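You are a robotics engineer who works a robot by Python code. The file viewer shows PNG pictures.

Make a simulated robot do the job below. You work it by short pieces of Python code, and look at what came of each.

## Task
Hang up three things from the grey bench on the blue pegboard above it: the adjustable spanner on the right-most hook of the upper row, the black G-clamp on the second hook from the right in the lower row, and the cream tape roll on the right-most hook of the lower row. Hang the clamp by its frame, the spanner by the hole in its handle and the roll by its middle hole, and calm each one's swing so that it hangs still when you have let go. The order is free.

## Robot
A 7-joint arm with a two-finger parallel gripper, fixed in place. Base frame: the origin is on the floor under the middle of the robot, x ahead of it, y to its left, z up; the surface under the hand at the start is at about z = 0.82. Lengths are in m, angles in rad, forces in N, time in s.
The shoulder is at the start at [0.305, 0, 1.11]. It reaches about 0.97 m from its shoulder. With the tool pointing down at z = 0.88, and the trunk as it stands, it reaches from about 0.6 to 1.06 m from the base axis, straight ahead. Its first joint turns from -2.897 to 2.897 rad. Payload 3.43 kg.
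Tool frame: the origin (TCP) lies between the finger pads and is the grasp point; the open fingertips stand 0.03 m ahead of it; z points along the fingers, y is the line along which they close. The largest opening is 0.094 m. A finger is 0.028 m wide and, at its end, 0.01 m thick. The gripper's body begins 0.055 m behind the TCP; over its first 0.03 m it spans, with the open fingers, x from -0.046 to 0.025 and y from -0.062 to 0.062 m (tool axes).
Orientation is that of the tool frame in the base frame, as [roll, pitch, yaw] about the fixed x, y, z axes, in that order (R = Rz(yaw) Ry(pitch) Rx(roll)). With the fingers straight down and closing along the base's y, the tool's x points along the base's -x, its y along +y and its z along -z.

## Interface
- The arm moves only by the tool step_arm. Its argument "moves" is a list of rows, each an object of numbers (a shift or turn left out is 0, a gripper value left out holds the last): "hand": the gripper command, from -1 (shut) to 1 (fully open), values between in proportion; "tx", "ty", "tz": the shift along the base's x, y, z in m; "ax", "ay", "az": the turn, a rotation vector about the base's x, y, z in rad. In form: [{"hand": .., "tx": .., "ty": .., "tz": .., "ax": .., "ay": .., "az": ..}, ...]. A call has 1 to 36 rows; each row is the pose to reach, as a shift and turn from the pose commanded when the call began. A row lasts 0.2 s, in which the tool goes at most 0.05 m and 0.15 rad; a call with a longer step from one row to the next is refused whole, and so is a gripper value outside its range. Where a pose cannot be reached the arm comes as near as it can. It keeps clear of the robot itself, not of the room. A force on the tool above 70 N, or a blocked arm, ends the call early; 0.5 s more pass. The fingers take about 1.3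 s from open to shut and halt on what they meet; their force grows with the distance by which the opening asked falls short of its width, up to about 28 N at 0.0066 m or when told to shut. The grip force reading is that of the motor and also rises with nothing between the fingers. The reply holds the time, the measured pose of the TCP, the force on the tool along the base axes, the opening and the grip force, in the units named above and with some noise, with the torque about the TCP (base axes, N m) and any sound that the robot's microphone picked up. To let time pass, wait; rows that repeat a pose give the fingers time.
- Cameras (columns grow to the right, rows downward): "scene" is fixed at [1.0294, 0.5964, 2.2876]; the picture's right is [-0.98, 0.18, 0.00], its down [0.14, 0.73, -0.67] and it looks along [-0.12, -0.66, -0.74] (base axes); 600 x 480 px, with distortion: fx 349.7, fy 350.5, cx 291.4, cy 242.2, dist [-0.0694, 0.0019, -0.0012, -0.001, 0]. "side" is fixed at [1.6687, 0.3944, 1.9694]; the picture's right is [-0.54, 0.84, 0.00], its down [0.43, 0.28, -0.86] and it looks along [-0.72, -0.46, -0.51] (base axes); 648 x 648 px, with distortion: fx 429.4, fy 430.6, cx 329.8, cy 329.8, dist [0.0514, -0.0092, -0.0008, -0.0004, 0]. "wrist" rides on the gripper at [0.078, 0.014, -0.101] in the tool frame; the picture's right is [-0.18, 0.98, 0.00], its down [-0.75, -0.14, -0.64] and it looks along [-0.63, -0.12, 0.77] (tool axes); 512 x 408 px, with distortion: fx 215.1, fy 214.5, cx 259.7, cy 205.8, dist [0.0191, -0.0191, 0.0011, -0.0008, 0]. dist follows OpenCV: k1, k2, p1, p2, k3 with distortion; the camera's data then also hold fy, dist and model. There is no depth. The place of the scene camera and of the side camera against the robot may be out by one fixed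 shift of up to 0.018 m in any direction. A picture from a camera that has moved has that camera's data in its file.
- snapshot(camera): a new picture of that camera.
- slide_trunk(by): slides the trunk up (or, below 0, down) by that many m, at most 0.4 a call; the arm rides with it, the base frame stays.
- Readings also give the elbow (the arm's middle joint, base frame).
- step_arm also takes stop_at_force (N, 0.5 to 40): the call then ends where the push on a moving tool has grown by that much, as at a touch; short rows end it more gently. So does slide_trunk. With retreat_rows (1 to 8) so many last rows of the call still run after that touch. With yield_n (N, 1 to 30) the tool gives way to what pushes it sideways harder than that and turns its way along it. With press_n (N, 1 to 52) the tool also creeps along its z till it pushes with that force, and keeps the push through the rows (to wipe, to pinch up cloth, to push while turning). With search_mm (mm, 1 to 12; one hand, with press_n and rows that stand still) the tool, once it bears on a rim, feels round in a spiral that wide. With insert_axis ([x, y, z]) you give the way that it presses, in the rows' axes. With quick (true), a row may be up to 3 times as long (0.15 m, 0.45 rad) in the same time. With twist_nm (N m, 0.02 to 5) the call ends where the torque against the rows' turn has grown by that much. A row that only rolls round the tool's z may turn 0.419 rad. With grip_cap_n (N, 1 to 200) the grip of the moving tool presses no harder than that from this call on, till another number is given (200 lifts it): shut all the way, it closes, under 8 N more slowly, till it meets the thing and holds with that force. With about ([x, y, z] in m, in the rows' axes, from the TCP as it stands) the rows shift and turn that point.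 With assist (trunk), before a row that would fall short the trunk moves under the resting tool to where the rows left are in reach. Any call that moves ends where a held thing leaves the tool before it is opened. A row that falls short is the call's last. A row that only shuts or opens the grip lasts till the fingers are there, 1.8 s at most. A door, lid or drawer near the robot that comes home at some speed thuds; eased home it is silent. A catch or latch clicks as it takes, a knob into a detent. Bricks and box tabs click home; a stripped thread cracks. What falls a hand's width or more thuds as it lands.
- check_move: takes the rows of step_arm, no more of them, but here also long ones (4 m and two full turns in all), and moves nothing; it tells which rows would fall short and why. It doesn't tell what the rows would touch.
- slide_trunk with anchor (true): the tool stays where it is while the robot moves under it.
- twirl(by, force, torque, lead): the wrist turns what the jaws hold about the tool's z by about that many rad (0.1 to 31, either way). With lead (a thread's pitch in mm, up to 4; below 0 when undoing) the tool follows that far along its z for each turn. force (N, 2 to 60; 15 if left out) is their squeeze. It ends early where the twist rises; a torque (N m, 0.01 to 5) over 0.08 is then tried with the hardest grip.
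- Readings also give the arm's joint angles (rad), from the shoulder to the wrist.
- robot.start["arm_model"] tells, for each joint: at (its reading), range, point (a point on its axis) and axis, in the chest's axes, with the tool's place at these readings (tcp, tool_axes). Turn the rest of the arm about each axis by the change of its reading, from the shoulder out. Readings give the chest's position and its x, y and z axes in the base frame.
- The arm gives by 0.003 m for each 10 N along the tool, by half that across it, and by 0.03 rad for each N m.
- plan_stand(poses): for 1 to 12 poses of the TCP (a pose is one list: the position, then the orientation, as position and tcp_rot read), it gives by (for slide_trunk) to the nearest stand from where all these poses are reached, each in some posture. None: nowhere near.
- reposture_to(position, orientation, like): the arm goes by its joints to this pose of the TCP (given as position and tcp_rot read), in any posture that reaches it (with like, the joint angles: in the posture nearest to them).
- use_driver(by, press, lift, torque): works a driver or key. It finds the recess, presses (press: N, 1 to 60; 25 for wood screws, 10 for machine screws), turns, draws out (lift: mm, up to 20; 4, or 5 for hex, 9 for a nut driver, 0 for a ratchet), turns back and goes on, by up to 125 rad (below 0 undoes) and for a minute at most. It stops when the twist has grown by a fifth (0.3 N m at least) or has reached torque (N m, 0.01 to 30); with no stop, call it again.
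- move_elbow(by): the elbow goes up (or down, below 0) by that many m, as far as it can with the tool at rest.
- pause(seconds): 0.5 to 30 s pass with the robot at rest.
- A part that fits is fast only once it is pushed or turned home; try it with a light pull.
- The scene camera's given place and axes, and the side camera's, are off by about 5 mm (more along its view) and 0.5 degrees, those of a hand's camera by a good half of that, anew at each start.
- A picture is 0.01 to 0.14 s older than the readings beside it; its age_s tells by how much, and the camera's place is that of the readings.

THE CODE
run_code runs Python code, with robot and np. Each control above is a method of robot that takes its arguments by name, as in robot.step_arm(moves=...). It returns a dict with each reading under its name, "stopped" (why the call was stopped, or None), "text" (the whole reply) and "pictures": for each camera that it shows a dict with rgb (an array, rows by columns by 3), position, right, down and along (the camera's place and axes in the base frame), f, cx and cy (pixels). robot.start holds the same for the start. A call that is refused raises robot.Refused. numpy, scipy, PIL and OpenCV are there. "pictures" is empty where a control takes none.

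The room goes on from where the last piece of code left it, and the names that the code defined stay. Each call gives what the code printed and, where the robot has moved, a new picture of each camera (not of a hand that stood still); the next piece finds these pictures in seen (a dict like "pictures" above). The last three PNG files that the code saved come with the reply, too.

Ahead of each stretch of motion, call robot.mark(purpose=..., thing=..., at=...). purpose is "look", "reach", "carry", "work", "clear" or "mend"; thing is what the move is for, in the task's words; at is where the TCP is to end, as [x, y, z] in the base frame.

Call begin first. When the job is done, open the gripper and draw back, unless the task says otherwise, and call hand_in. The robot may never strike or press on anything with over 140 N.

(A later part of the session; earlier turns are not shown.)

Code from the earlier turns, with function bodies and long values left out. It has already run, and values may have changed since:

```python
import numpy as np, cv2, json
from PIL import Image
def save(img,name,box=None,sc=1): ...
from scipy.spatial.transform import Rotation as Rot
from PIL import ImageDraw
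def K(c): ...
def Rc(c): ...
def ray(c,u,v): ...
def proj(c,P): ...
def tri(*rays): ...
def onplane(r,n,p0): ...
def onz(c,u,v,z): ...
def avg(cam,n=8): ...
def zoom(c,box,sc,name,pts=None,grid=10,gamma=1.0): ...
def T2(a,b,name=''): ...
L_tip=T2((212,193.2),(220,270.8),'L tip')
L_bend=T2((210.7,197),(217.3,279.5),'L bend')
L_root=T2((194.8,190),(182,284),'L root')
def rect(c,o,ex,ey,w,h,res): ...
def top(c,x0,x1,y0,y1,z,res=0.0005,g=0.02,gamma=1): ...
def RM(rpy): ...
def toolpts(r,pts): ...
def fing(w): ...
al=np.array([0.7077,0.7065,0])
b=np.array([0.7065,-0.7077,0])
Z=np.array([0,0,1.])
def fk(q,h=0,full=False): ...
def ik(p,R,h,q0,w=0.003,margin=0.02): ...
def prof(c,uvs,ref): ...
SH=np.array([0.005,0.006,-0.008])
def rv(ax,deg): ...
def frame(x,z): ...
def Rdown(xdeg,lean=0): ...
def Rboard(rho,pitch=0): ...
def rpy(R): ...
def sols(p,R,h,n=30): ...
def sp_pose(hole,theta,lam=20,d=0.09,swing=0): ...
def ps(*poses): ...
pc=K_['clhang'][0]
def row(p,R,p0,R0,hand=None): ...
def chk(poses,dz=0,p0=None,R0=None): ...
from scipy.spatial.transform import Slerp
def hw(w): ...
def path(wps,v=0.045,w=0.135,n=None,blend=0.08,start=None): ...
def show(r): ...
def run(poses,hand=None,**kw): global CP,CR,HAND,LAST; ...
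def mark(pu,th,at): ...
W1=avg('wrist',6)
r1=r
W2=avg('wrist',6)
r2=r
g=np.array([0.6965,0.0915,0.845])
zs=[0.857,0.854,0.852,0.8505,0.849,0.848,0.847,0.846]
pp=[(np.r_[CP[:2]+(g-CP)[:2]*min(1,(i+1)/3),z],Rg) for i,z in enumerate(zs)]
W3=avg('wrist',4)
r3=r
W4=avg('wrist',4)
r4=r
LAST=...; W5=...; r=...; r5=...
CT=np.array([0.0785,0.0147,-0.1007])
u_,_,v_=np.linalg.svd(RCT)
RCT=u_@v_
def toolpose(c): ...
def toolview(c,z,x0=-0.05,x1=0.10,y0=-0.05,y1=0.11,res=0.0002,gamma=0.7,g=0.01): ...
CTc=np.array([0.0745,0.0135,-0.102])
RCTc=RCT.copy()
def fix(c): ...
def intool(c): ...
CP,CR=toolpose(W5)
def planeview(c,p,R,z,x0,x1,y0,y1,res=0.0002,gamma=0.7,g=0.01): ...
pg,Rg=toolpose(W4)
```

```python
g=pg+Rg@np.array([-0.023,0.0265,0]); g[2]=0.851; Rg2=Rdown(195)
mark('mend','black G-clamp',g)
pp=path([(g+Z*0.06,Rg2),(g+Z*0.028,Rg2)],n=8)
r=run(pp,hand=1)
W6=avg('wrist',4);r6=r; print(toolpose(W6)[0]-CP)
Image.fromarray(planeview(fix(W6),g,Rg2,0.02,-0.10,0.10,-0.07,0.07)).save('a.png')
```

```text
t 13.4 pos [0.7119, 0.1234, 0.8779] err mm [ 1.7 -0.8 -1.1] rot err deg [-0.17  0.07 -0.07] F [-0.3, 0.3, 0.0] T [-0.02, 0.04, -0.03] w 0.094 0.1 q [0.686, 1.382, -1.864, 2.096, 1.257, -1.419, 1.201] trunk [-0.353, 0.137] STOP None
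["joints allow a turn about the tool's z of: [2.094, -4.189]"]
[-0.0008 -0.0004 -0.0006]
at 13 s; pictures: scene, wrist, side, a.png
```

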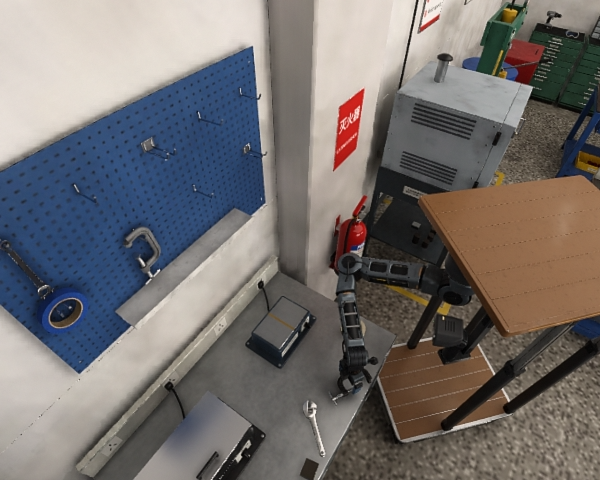

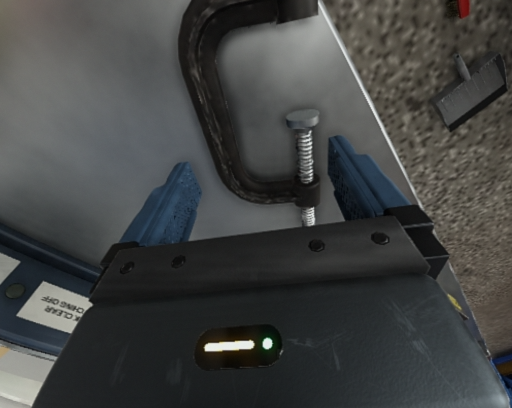

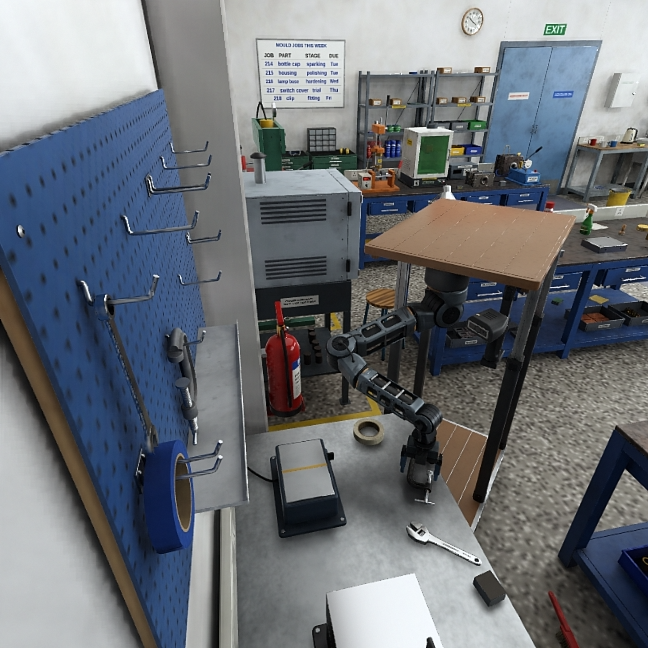

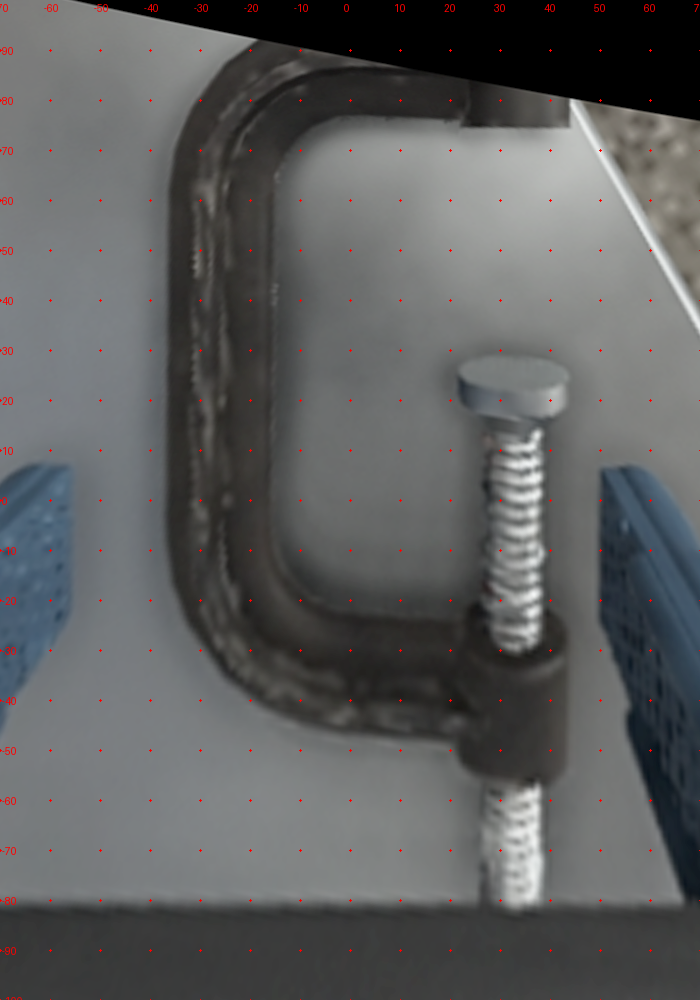

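```python
g2=g+Rg2@np.array([0.0,0.001,0]); g2[2]=0.8515
r=run(path([(g2,Rg2)],n=4))
r=run([(CP,CR)],hand=-1)
W7=avg('wrist',4);r7=r
if 0.068<r['gripper_width']<0.085:
    mark('carry','black G-clamp',pc)
    r=run(path([(CP+Z*0.07+np.array([0.01,-0.01,0]),CR)],n=6))
    W8=avg('wrist',4);r8=r
    Image.fromarray(np.hstack([toolview(W,0.02,-0.05,0.1,-0.07,0.07) for W in (W7,W8)])).save('a.png')
```

```text
t 14.5 pos [0.7077, 0.1241, 0.8494] err mm [-2.3 -1.1 -2.1] rot err deg [-0.17  0.07  0.05] F [-0.6, -0.2, -1.4] T [0.01, 0.02, 0.01] w 0.094 0.0 q [0.682, 1.34, -1.908, 2.065, 1.204, -1.398, 1.194] trunk [-0.353, 0.137] STOP None
["joints allow a turn about the tool's z of: [2.094, -4.363]"]
t 15.9 pos [0.708, 0.126, 0.85] err mm [-2.   0.8 -1.5] rot err deg [-0.2   0.18 -0.07] F [0.6, -0.2, 1.1] T [-0.2, 0.15, -0.05] w 0.0759 27.8 q [0.682, 1.34, -1.904, 2.063, 1.208, -1.398, 1.192] trunk [-0.353, 0.137] STOP None
['mean force: [-0.12, 0.09, 0.74]', "joints allow a turn about the tool's z of: [2.094, -4.363]"]
t 17.6 pos [0.7199, 0.1159, 0.9219] err mm [-0.1  0.7  0.4] rot err deg [-0.2   0.18  0.05] F [-0.6, -0.6, -5.0] T [-0.01, 0.0, 0.05] w 0.0759 27.8 q [0.707, 1.445, -1.787, 2.117, 1.351, -1.456, 1.176] trunk [-0.353, 0.137] STOP None
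["joints allow a turn about the tool's z of: [1.92, -4.189]"]
at 18 s; pictures: scene, wrist, side, a.png
```

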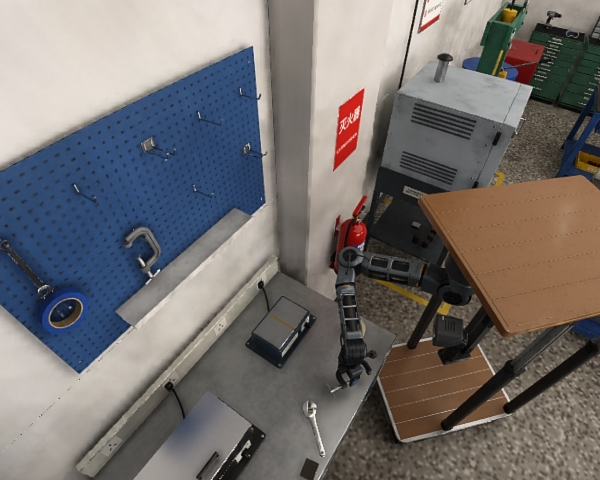

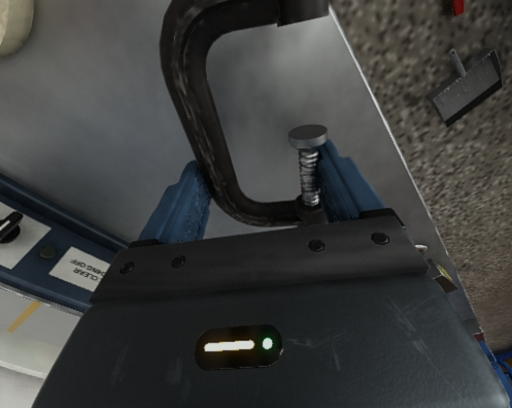

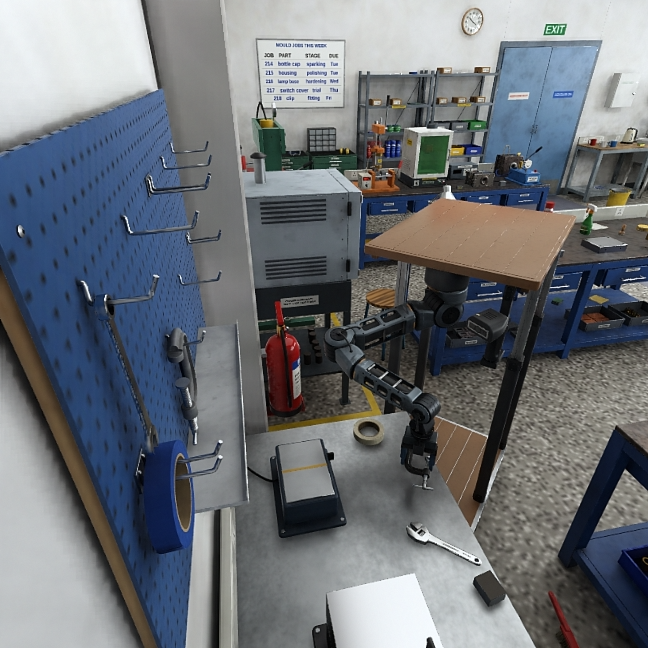

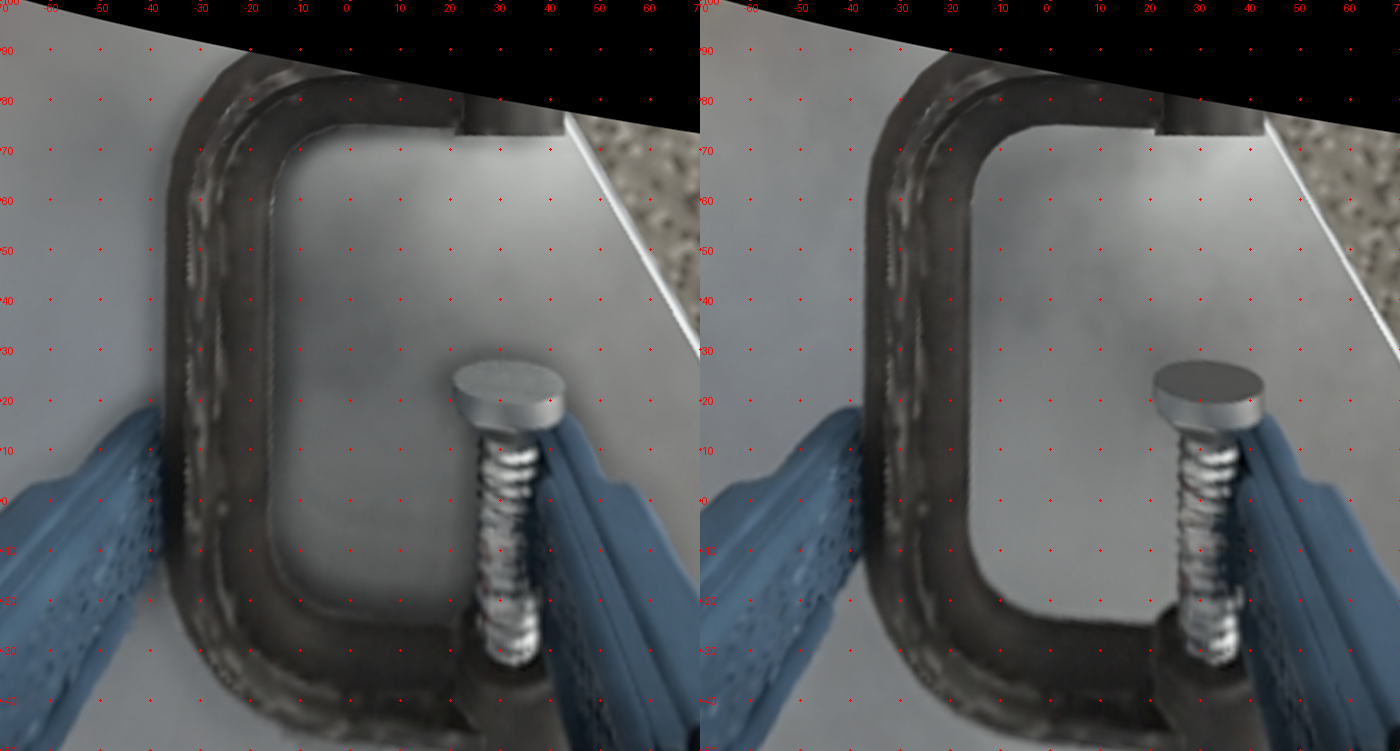

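```python
z0=LAST['chest position'][2]
r=robot.slide_trunk(by=0.136); CP=CP+Z*0.136; LAST=r; show(r); print(r['chest position'],r['chest axes'])
W9=avg('wrist',4);r9=r
Lt=L_tip+SH
Rh=Rboard(180)
pre=Lt-b*0.05-Rh@np.array([0.058,0.003,0.02])
via=pre-b*0.13-Z*0.05
Rv=Slerp([0,1],Rot.from_matrix([CR,Rh]))(0.85).as_matrix()
pp=path([(via,Rv),(pre,Rh)],v=0.04,w=0.12); t=chk(pp); print(len(pp),t)
print(chk([(via,Rv),(pre,Rh),(pre+b*0.1,Rh),(pre+b*0.1-Z*0.04,Rh)]))
if r['stopped'] is None and t.startswith('every'):
    r=run(pp); W10=avg('wrist',6);S10=avg('scene',6);D10=avg('side',6);r10=r
    zoom(W10,(0,0,512,408),2.6,'a.png',proj(fix(W10),np.array([L_tip,L_bend,L_root])+SH),grid=50,gamma=0.7)
    zoom(D10,(160,230,330,380),7,'b.png',proj(D10,toolpts(r,fing(0.076))),gamma=0.7)
```

```text
t 19.7 pos [0.7202, 0.1167, 1.0582] err mm [0.2 1.5 0.7] rot err deg [-0.2   0.18 -0.07] F [0.5, 0.3, -4.4] T [0.02, -0.03, -0.04] w 0.0759 28.1 q [0.705, 1.449, -1.789, 2.117, 1.353, -1.452, 1.178] trunk [-0.489, 0.001] STOP None
[0.3079, -0.0001, 1.3716] [[1.0, 0.0, -0.0017], [0.0, 1.0, 0.0], [0.0017, 0.0, 1.0]]
24 would fall short: row 13, 14, 15, 16, 17, 18, 19, 20, 21, 22, 23, 24 (row 13: the arm would meet the robot's body; short by 0.009 m and 0.035 rad; another posture of the arm reaches the last pose; with assist the robot looks for a place from which the rows are in reach)
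would fall short: row 1, 2, 3 (row 1: the arm would meet the robot's body; short by 0.188 m and 0.698 rad; another posture of the arm reaches the last pose; with assist the robot looks for a place from which the rows are in reach)
at 20 s; pictures: scene, wrist, side
```

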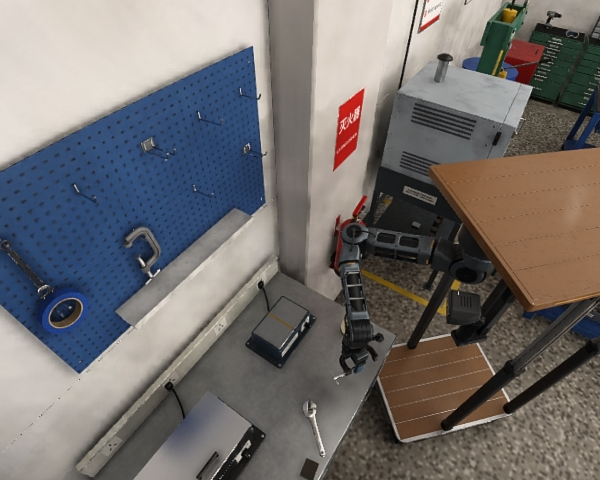

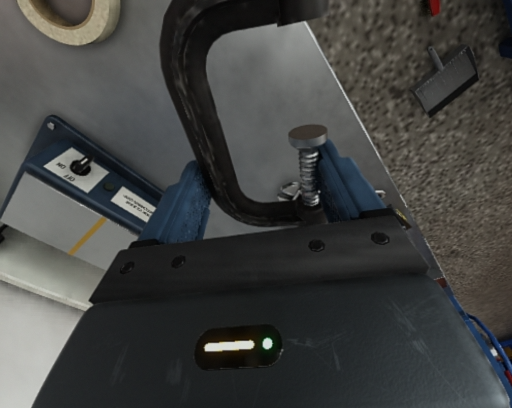

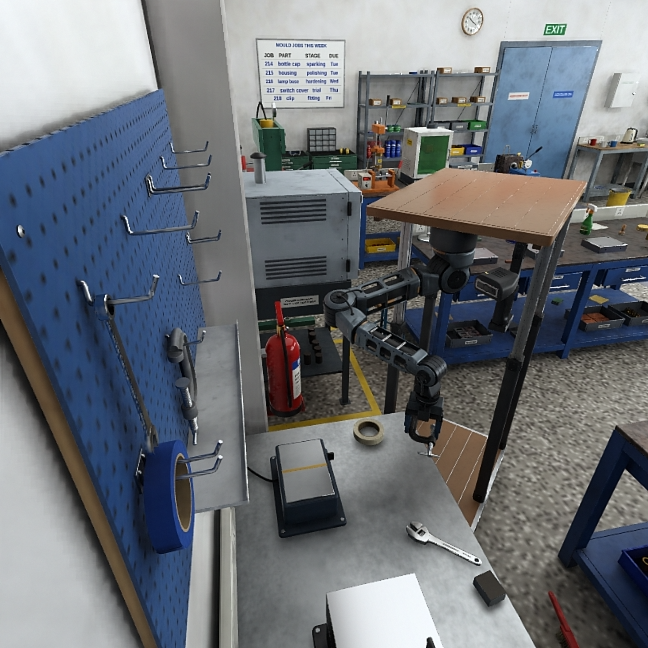

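```python
sl=Slerp([0,1],Rot.from_matrix([CR,Rh]))
def depth(p): return (L_root+SH-p)@b+0.005
cands=[]
for via in ([0.9,0.02,1.2],[1.0,0.0,1.3],[1.0,0.0,1.42],[0.95,-0.05,1.35],[0.95,-0.05,1.45],[1.0,0.1,1.25]):
    for f in (0.3,0.6,0.9):
        pp=path([(np.array(via),sl(f).as_matrix()),(pre-b*0.04,Rh),(pre,Rh)],v=0.04,w=0.12,blend=0.05)
        if len(pp)>34: continue
        print(via,f,len(pp),chk(pp+[(pre+b*0.1,Rh),(pre+b*0.1-Z*0.04,Rh)])[:170])
```

```text
[0.9, 0.02, 1.2] 0.3 24 every row is in reach
[0.9, 0.02, 1.2] 0.6 27 every row is in reach
[0.9, 0.02, 1.2] 0.9 33 every row is in reach
[1.0, 0.0, 1.3] 0.3 28 every row is in reach
[1.0, 0.0, 1.3] 0.6 24 every row is in reach
[1.0, 0.0, 1.3] 0.9 30 every row is in reach
[1.0, 0.0, 1.42] 0.3 30 every row is in reach
[1.0, 0.0, 1.42] 0.6 24 every row is in reach
[1.0, 0.0, 1.42] 0.9 27 every row is in reach
[0.95, -0.05, 1.35] 0.3 28 every row is in reach
[0.95, -0.05, 1.35] 0.6 24 every row is in reach
[0.95, -0.05, 1.35] 0.9 28 every row is in reach
[0.95, -0.05, 1.45] 0.3 30 would fall short: row 15, 16, 17, 18, 19, 20, 21, 22, 23, 24, 25, 26, 27, 28, 29, 30, 31 (row 15: the arm would meet the robot's body; short by 0.018 m and 0.105 rad; ano
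[0.95, -0.05, 1.45] 0.6 24 would fall short: row 12, 13, 14, 15, 16, 17, 18, 19, 20, 21, 22, 23, 24, 25 (row 12: the arm would meet the robot's body; short by 0.017 m and 0.052 rad; another posture
[0.95, -0.05, 1.45] 0.9 26 would fall short: row 14, 15, 16, 17, 18, 19, 20, 21, 22, 23, 24, 25, 26, 27 (row 14: the arm would meet the robot's body; short by 0.009 m and 0.035 rad; another posture
[1.0, 0.1, 1.25] 0.3 27 every row is in reach
[1.0, 0.1, 1.25] 0.6 26 every row is in reach
[1.0, 0.1, 1.25] 0.9 32 every row is in reach
at 20 s; pictures: scene, wrist, side
```

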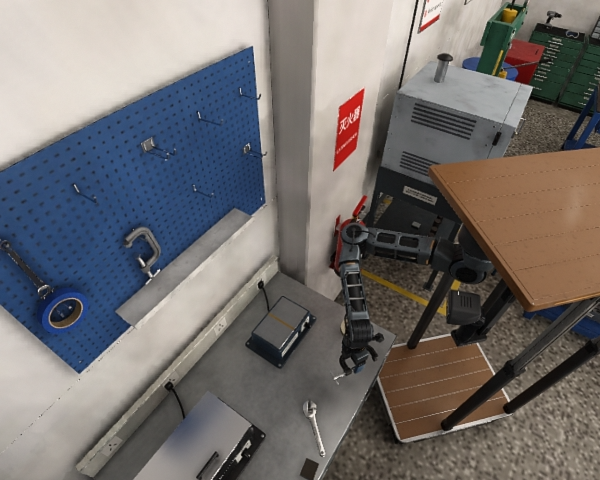

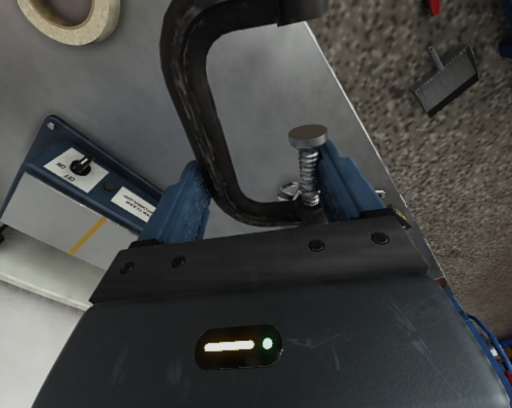

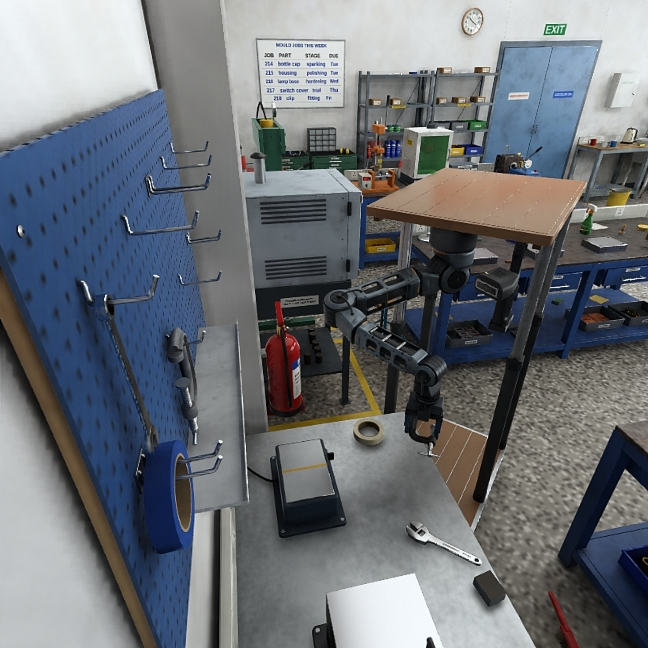

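```python
pp=path([(np.array([0.97,-0.03,1.33]),sl(0.6).as_matrix()),(pre-b*0.04,Rh),(pre,Rh)],v=0.04,w=0.12,blend=0.05)
t=chk(pp+[(pre+b*0.1,Rh),(pre+b*0.1-Z*0.04,Rh)]);print(t)
ends=np.array([p+R@np.array([-0.1,0.035,0.02]) for p,R in pp]); print([(round(depth(e),2),round(e[2],2)) for e in ends[10:]])
if t.startswith('every'):
    r=run(pp); W10=avg('wrist',6);S10=avg('scene',6);D10=avg('side',6);r10=r
    zoom(W10,(0,0,512,408),2.6,'a.png',proj(fix(W10),np.array([L_tip,L_bend,L_root])+SH),grid=50,gamma=0.7)
    zoom(D10,(160,230,330,380),7,'b.png',proj(D10,toolpts(r,fing(0.076))),gamma=0.7)
```

```text
every row is in reach
[(np.float64(0.4), np.float64(1.18)), (np.float64(0.38), np.float64(1.2)), (np.float64(0.35), np.float64(1.22)), (np.float64(0.33), np.float64(1.24)), (np.float64(0.31), np.float64(1.27)), (np.float64(0.29), np.float64(1.29)), (np.float64(0.27), np.float64(1.32)), (np.float64(0.25), np.float64(1.35)), (np.float64(0.23), np.float64(1.38)), (np.float64(0.21), np.float64(1.41)), (np.float64(0.18), np.float64(1.43)), (np.float64(0.16), np.float64(1.45)), (np.float64(0.14), np.float64(1.46)), (np.float64(0.13), np.float64(1.46))]
t 25.3 pos [1.0693, -0.1683, 1.5577] err mm [-1.1  0.3 -2.5] rot err deg [ 0.21  0.04 -0.01] F [0.6, -0.6, -4.4] T [0.07, 0.08, -0.02] w 0.0759 28.5 q [0.693, 1.909, -1.531, 1.335, 0.337, -1.457, -1.682] trunk [-0.489, 0.001] STOP None
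["joints allow a turn about the tool's z of: [5.76, -0.698]"]
at 25 s; pictures: scene, wrist, side, a.png, b.png
```

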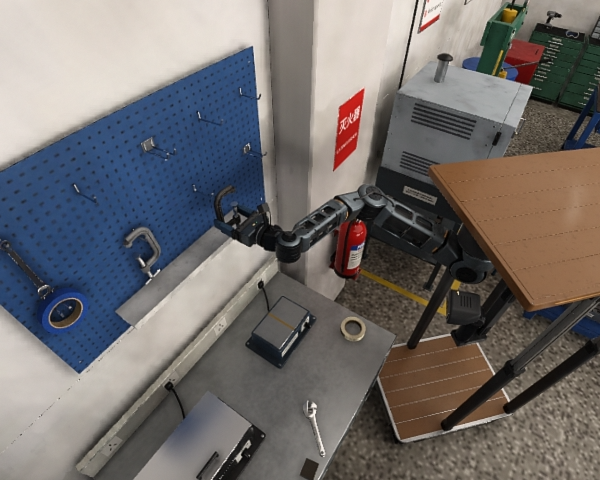

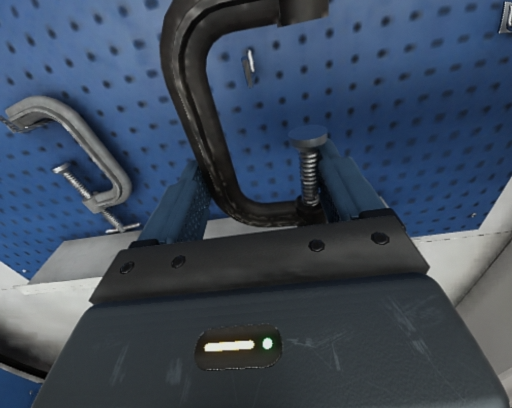

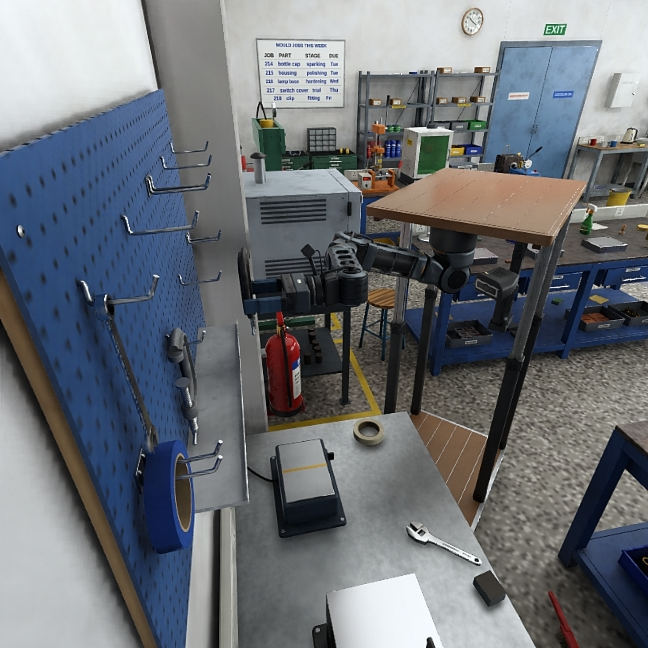

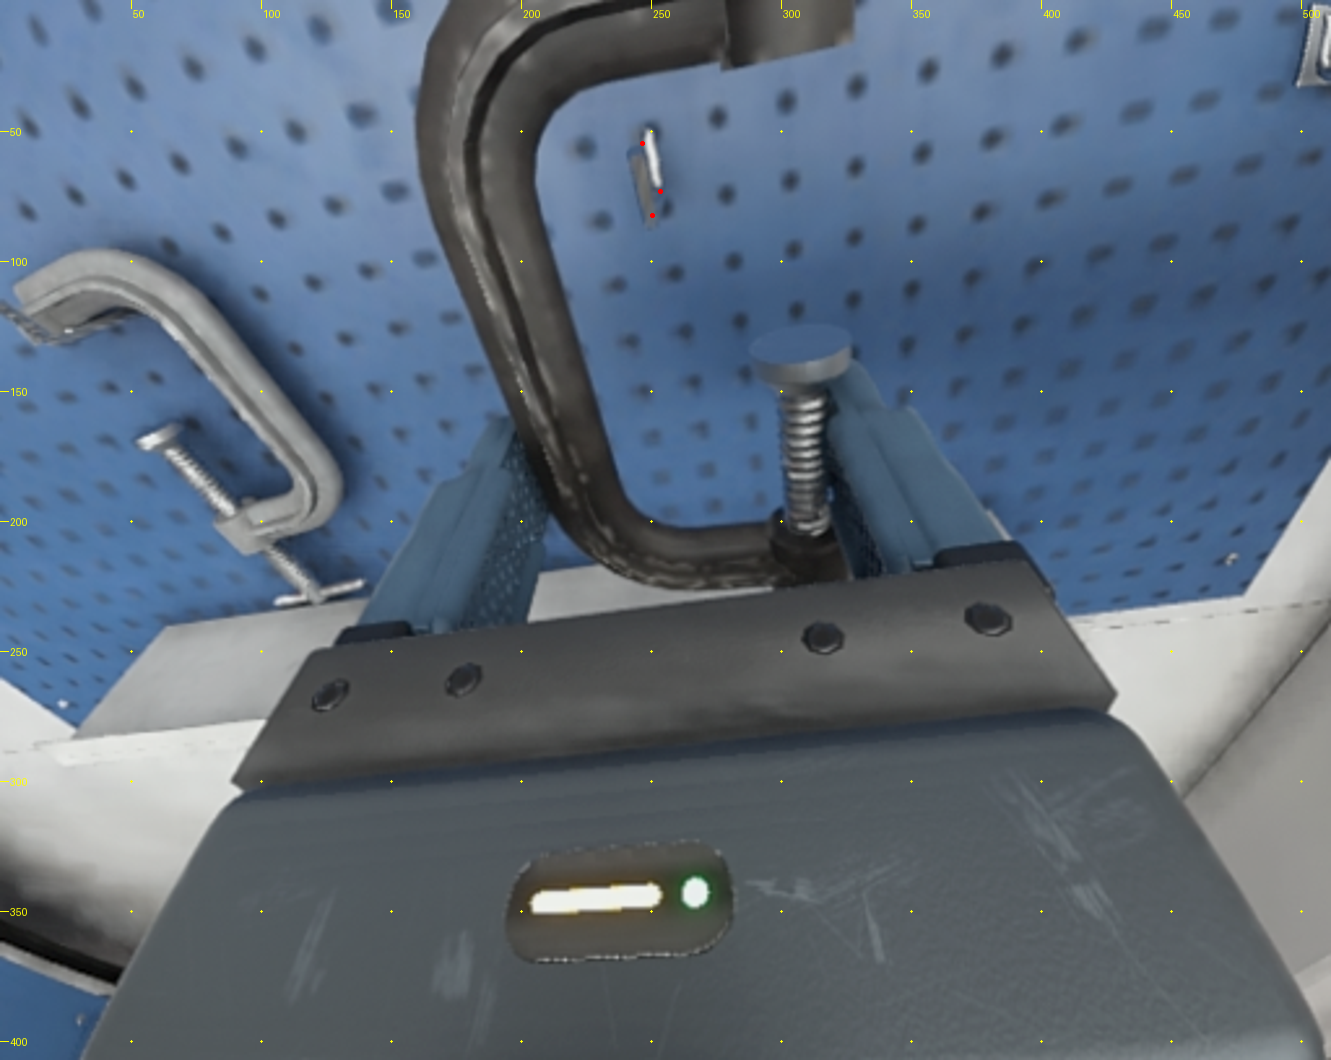

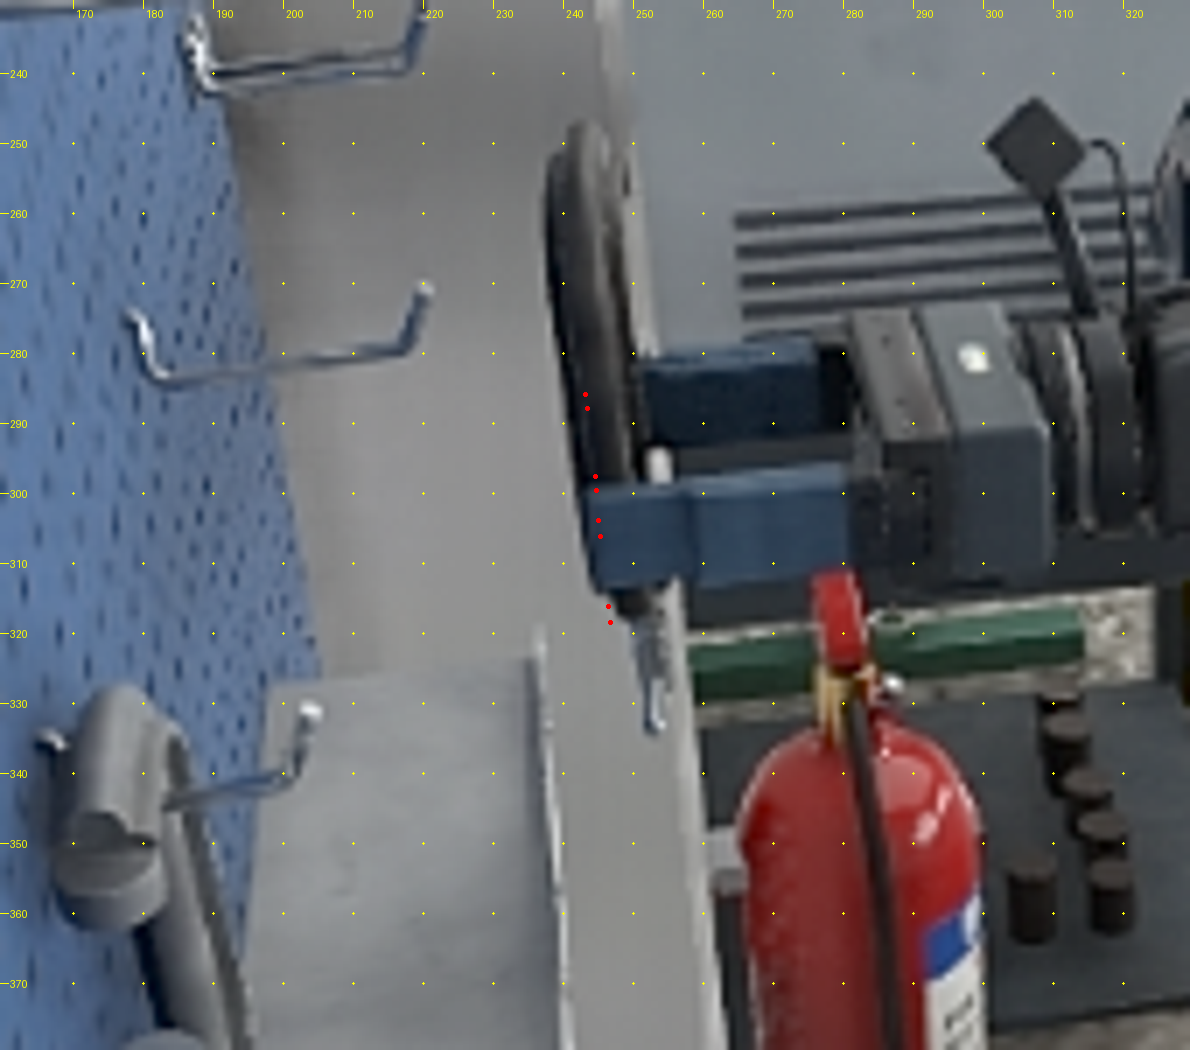

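```python
Lr=L_root+SH
Rb0=frame(Z,b)
Image.fromarray(planeview(fix(W10),Lr,Rb0,0.004,-0.22,0.08,-0.3,0.3,res=0.0004,g=0.0254)).save('a.png')
Image.fromarray(planeview(fix(W10),Lr,Rb0,-0.012,-0.2,0.04,-0.3,-0.15,res=0.0002)).save('b.png')
zoom(W10,(225,20,285,100),12,'c.png',proj(fix(W10),np.array([L_tip,L_bend,L_root])+SH),grid=10,gamma=0.7)
print(toolpose(W10)[0]-CP)
```

```text
[-0.0021  0.0012 -0.0035]
at 25 s; pictures: a.png, b.png, c.png
```

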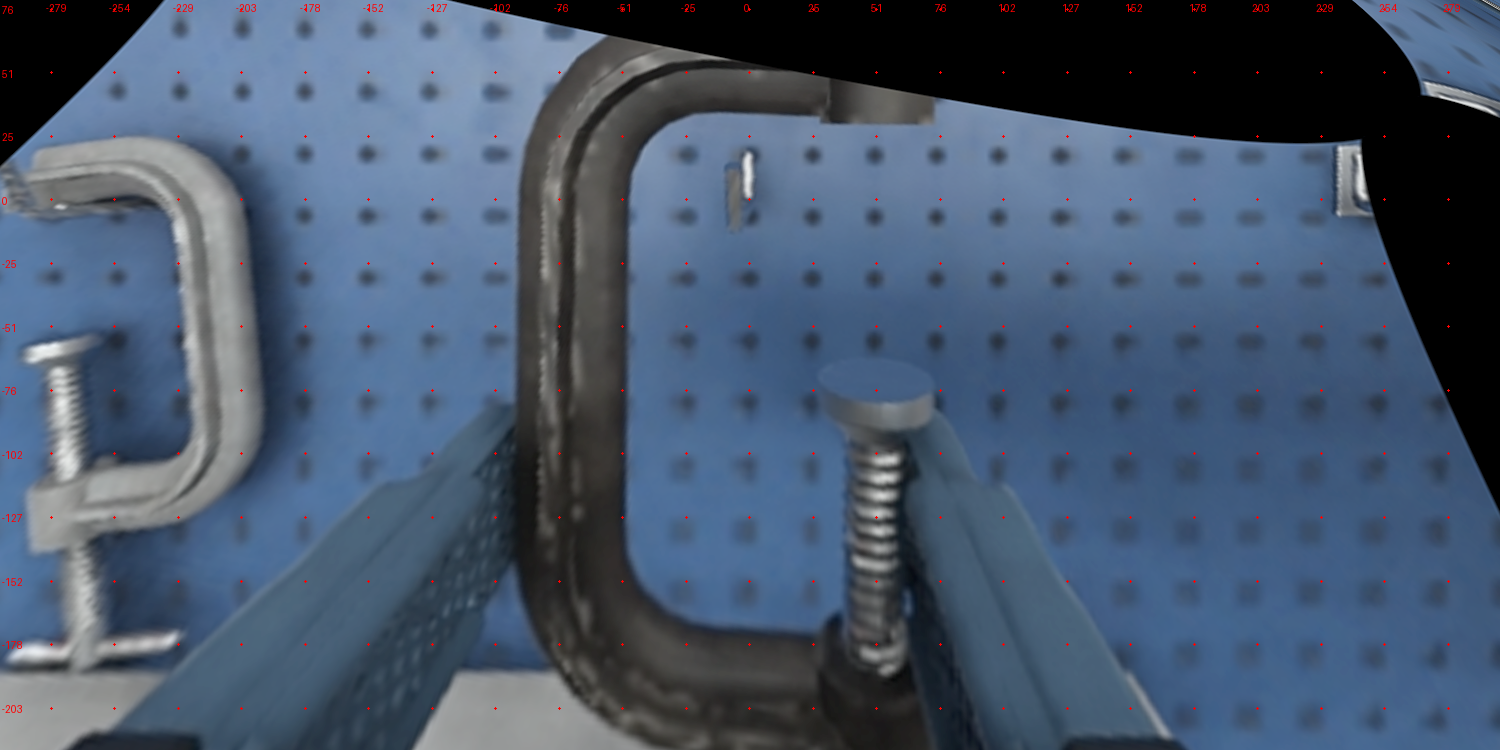

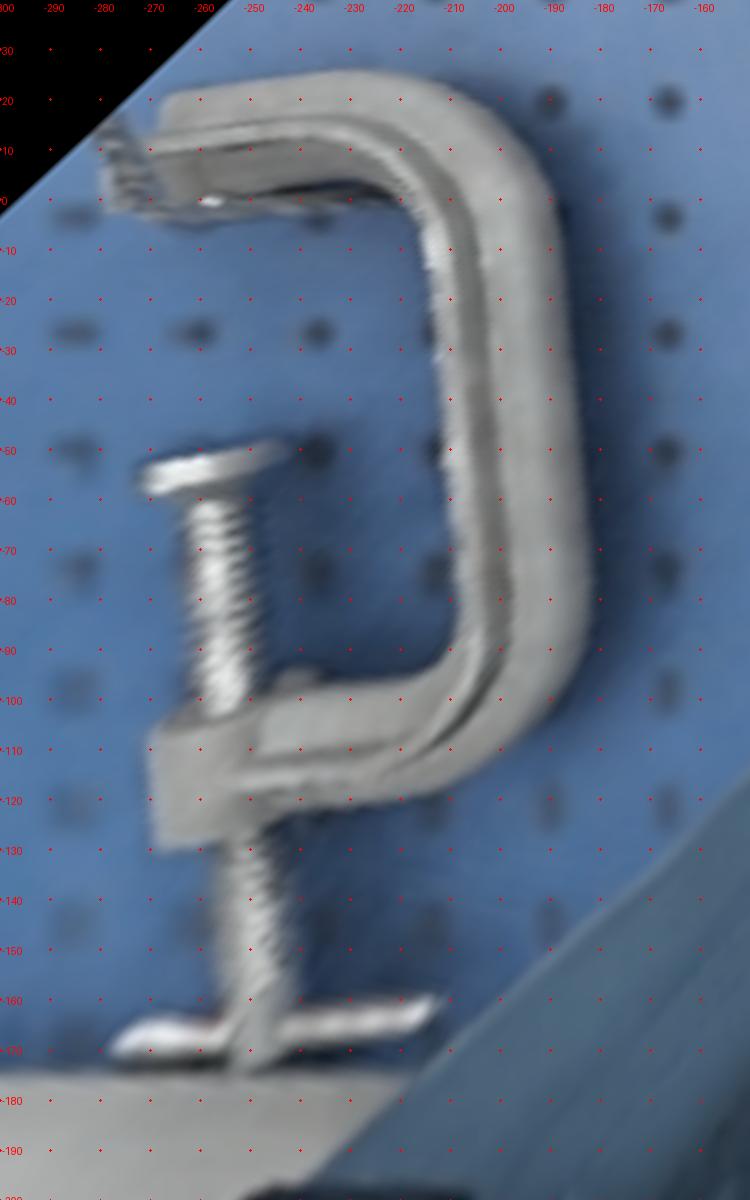

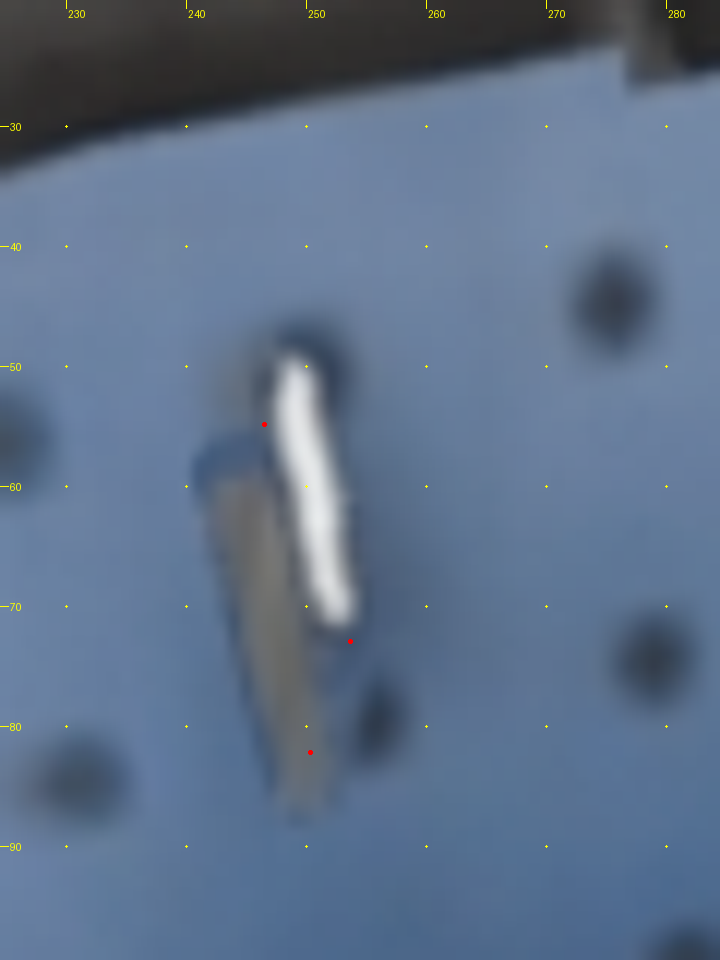

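```python
Rh2=Rboard(180,2.0); cpt=np.array([0.075,0.003,0.021])
c0=CP+CR@cpt
c1=c0+b*0.09+al*0.0018; c2=c0+b*0.100+al*0.0018-Z*0.026
wp=[(c0+b*0.075+al*0.0018-Rh2@cpt,Rh2),(c2+Z*0.012-Rh2@cpt,Rh2),(c2-Rh2@cpt,Rh2)]
mark('carry','black G-clamp',wp[-1][0]-Z*0.007)
pp=path(wp,v=0.014,blend=0.04)
r=run(pp); W11=avg('wrist',6);D11=avg('side',6);r11=r; print(toolpose(W11)[0]-CP)
Image.fromarray(toolview(W11,0.021,0.03,0.1,-0.04,0.05,res=0.0001)).save('a.png')
zoom(D11,(160,230,300,360),7,'b.png',gamma=0.7)
```

```text
t 28.1 pos [1.1386, -0.235, 1.5344] err mm [-1.9  1.3 -0.6] rot err deg [ 0.15  0.17 -0.13] F [0.3, -0.6, -4.4] T [0.08, 0.04, -0.01] w 0.0759 28.1 q [0.583, 1.831, -1.553, 0.935, 0.314, -1.171, -1.768] trunk [-0.489, 0.001] STOP None
["joints allow a turn about the tool's z of: [5.585, -1.396]"]
[-0.0023  0.0016 -0.0021]
at 28 s; pictures: scene, wrist, side, a.png, b.png
```

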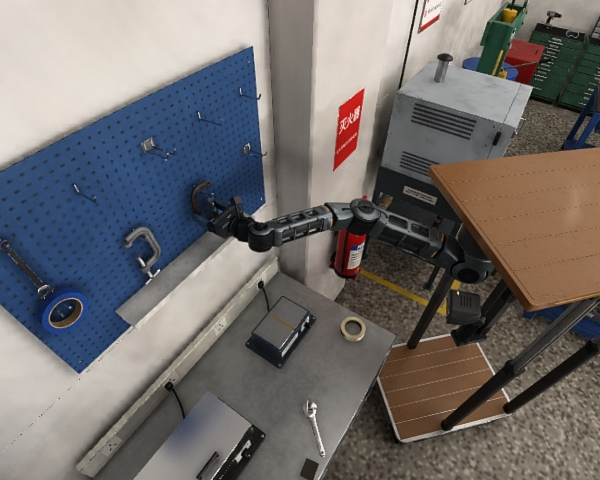

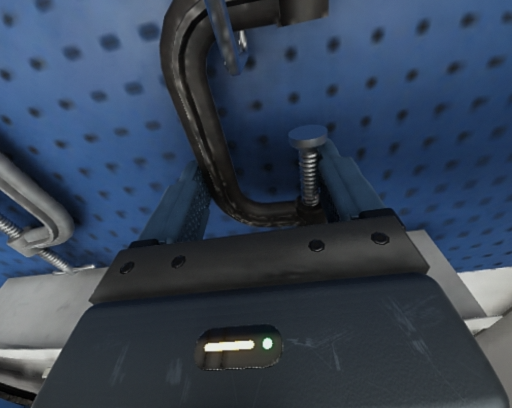

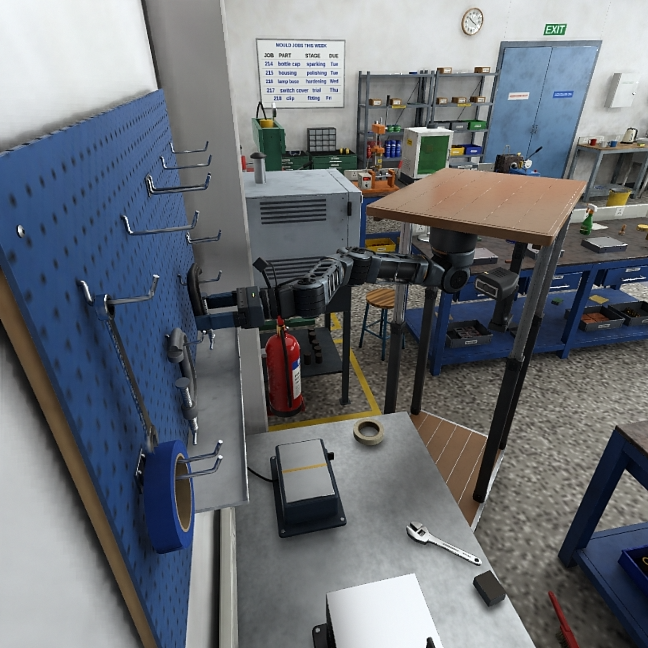

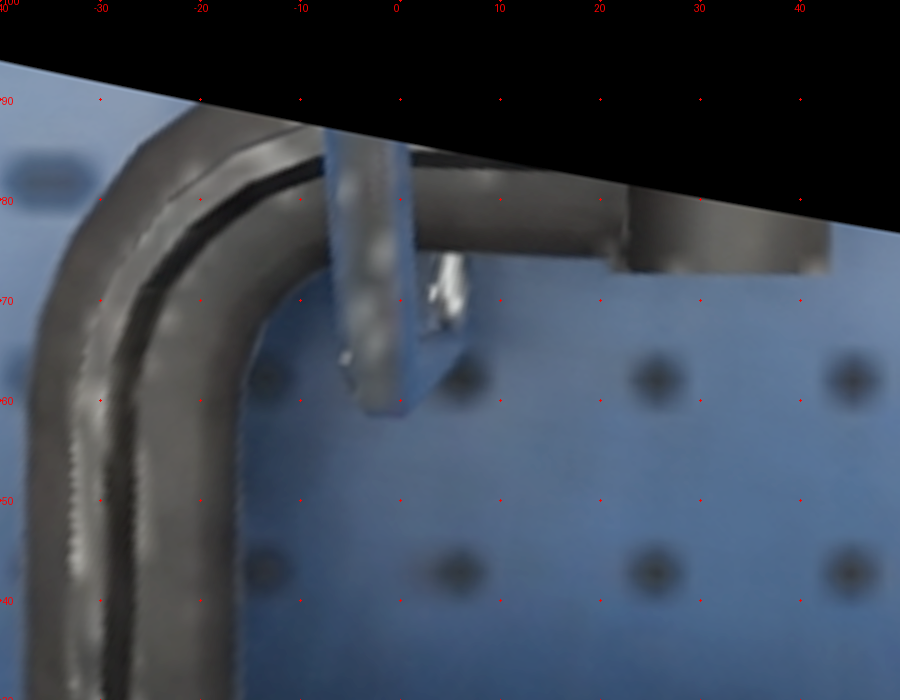

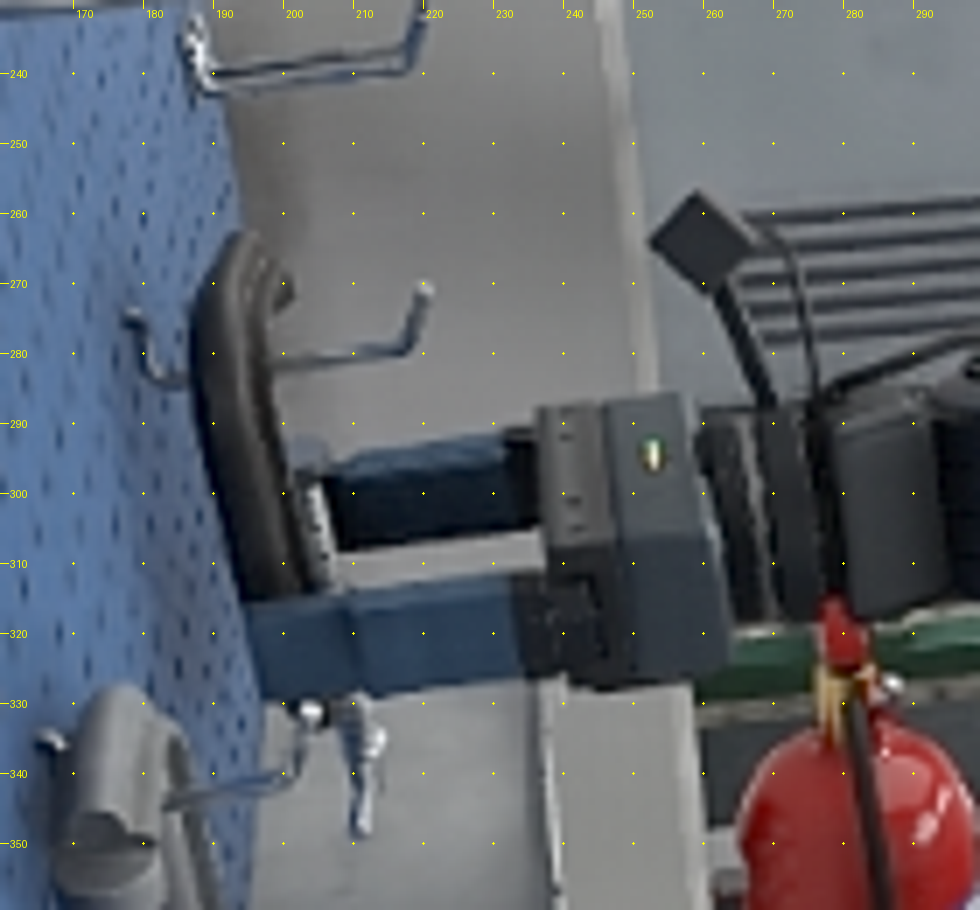

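```python
def lower(ds,f=3,dirn=-Z):
    global CP,CR
    p0_,R0_=CP.copy(),CR.copy(); off=np.array(LAST['position'])-CP
    r=run([(p0_+dirn*d*1e-3,R0_) for d in ds],stop_at_force=f)
    if r['stopped']:
        CP=p0_+dirn*((np.array(r['position'])-off-p0_)@dirn); CR=R0_; print('went',(CP-p0_)@dirn)
    return r
r=lower([2.5,4.5,6,6.8,7.4,8,8.5,9,9.5,10,10.5,11,11.5,12],3.5)
W12=avg('wrist',6);r12=r
Image.fromarray(toolview(W12,0.021,0.03,0.1,-0.04,0.05,res=0.0001)).save('a.png')
```

```text
RESYNC
t 30.5 pos [1.1402, -0.2357, 1.5287] err mm [0. 0. 0.] rot err deg [0. 0. 0.] F [0.4, 0.5, -3.1] T [0.03, 0.09, 0.03] w 0.0759 27.9 q [0.588, 1.822, -1.555, 0.949, 0.304, -1.176, -1.758] trunk [-0.489, 0.001] STOP stopped in row 10: the force on the tool changed by as much as was asked; the commanded pose now lies on the row's line, as far along as the tool got
["joints allow a turn about the tool's z of: [5.585, -1.396]", "stopped in row 10: the force on the tool changed by as much as was asked; the commanded pose now lies on the row's line, as far along as the tool got"]
went 0.005700000000000038
at 31 s; pictures: scene, wrist, side, a.png
```

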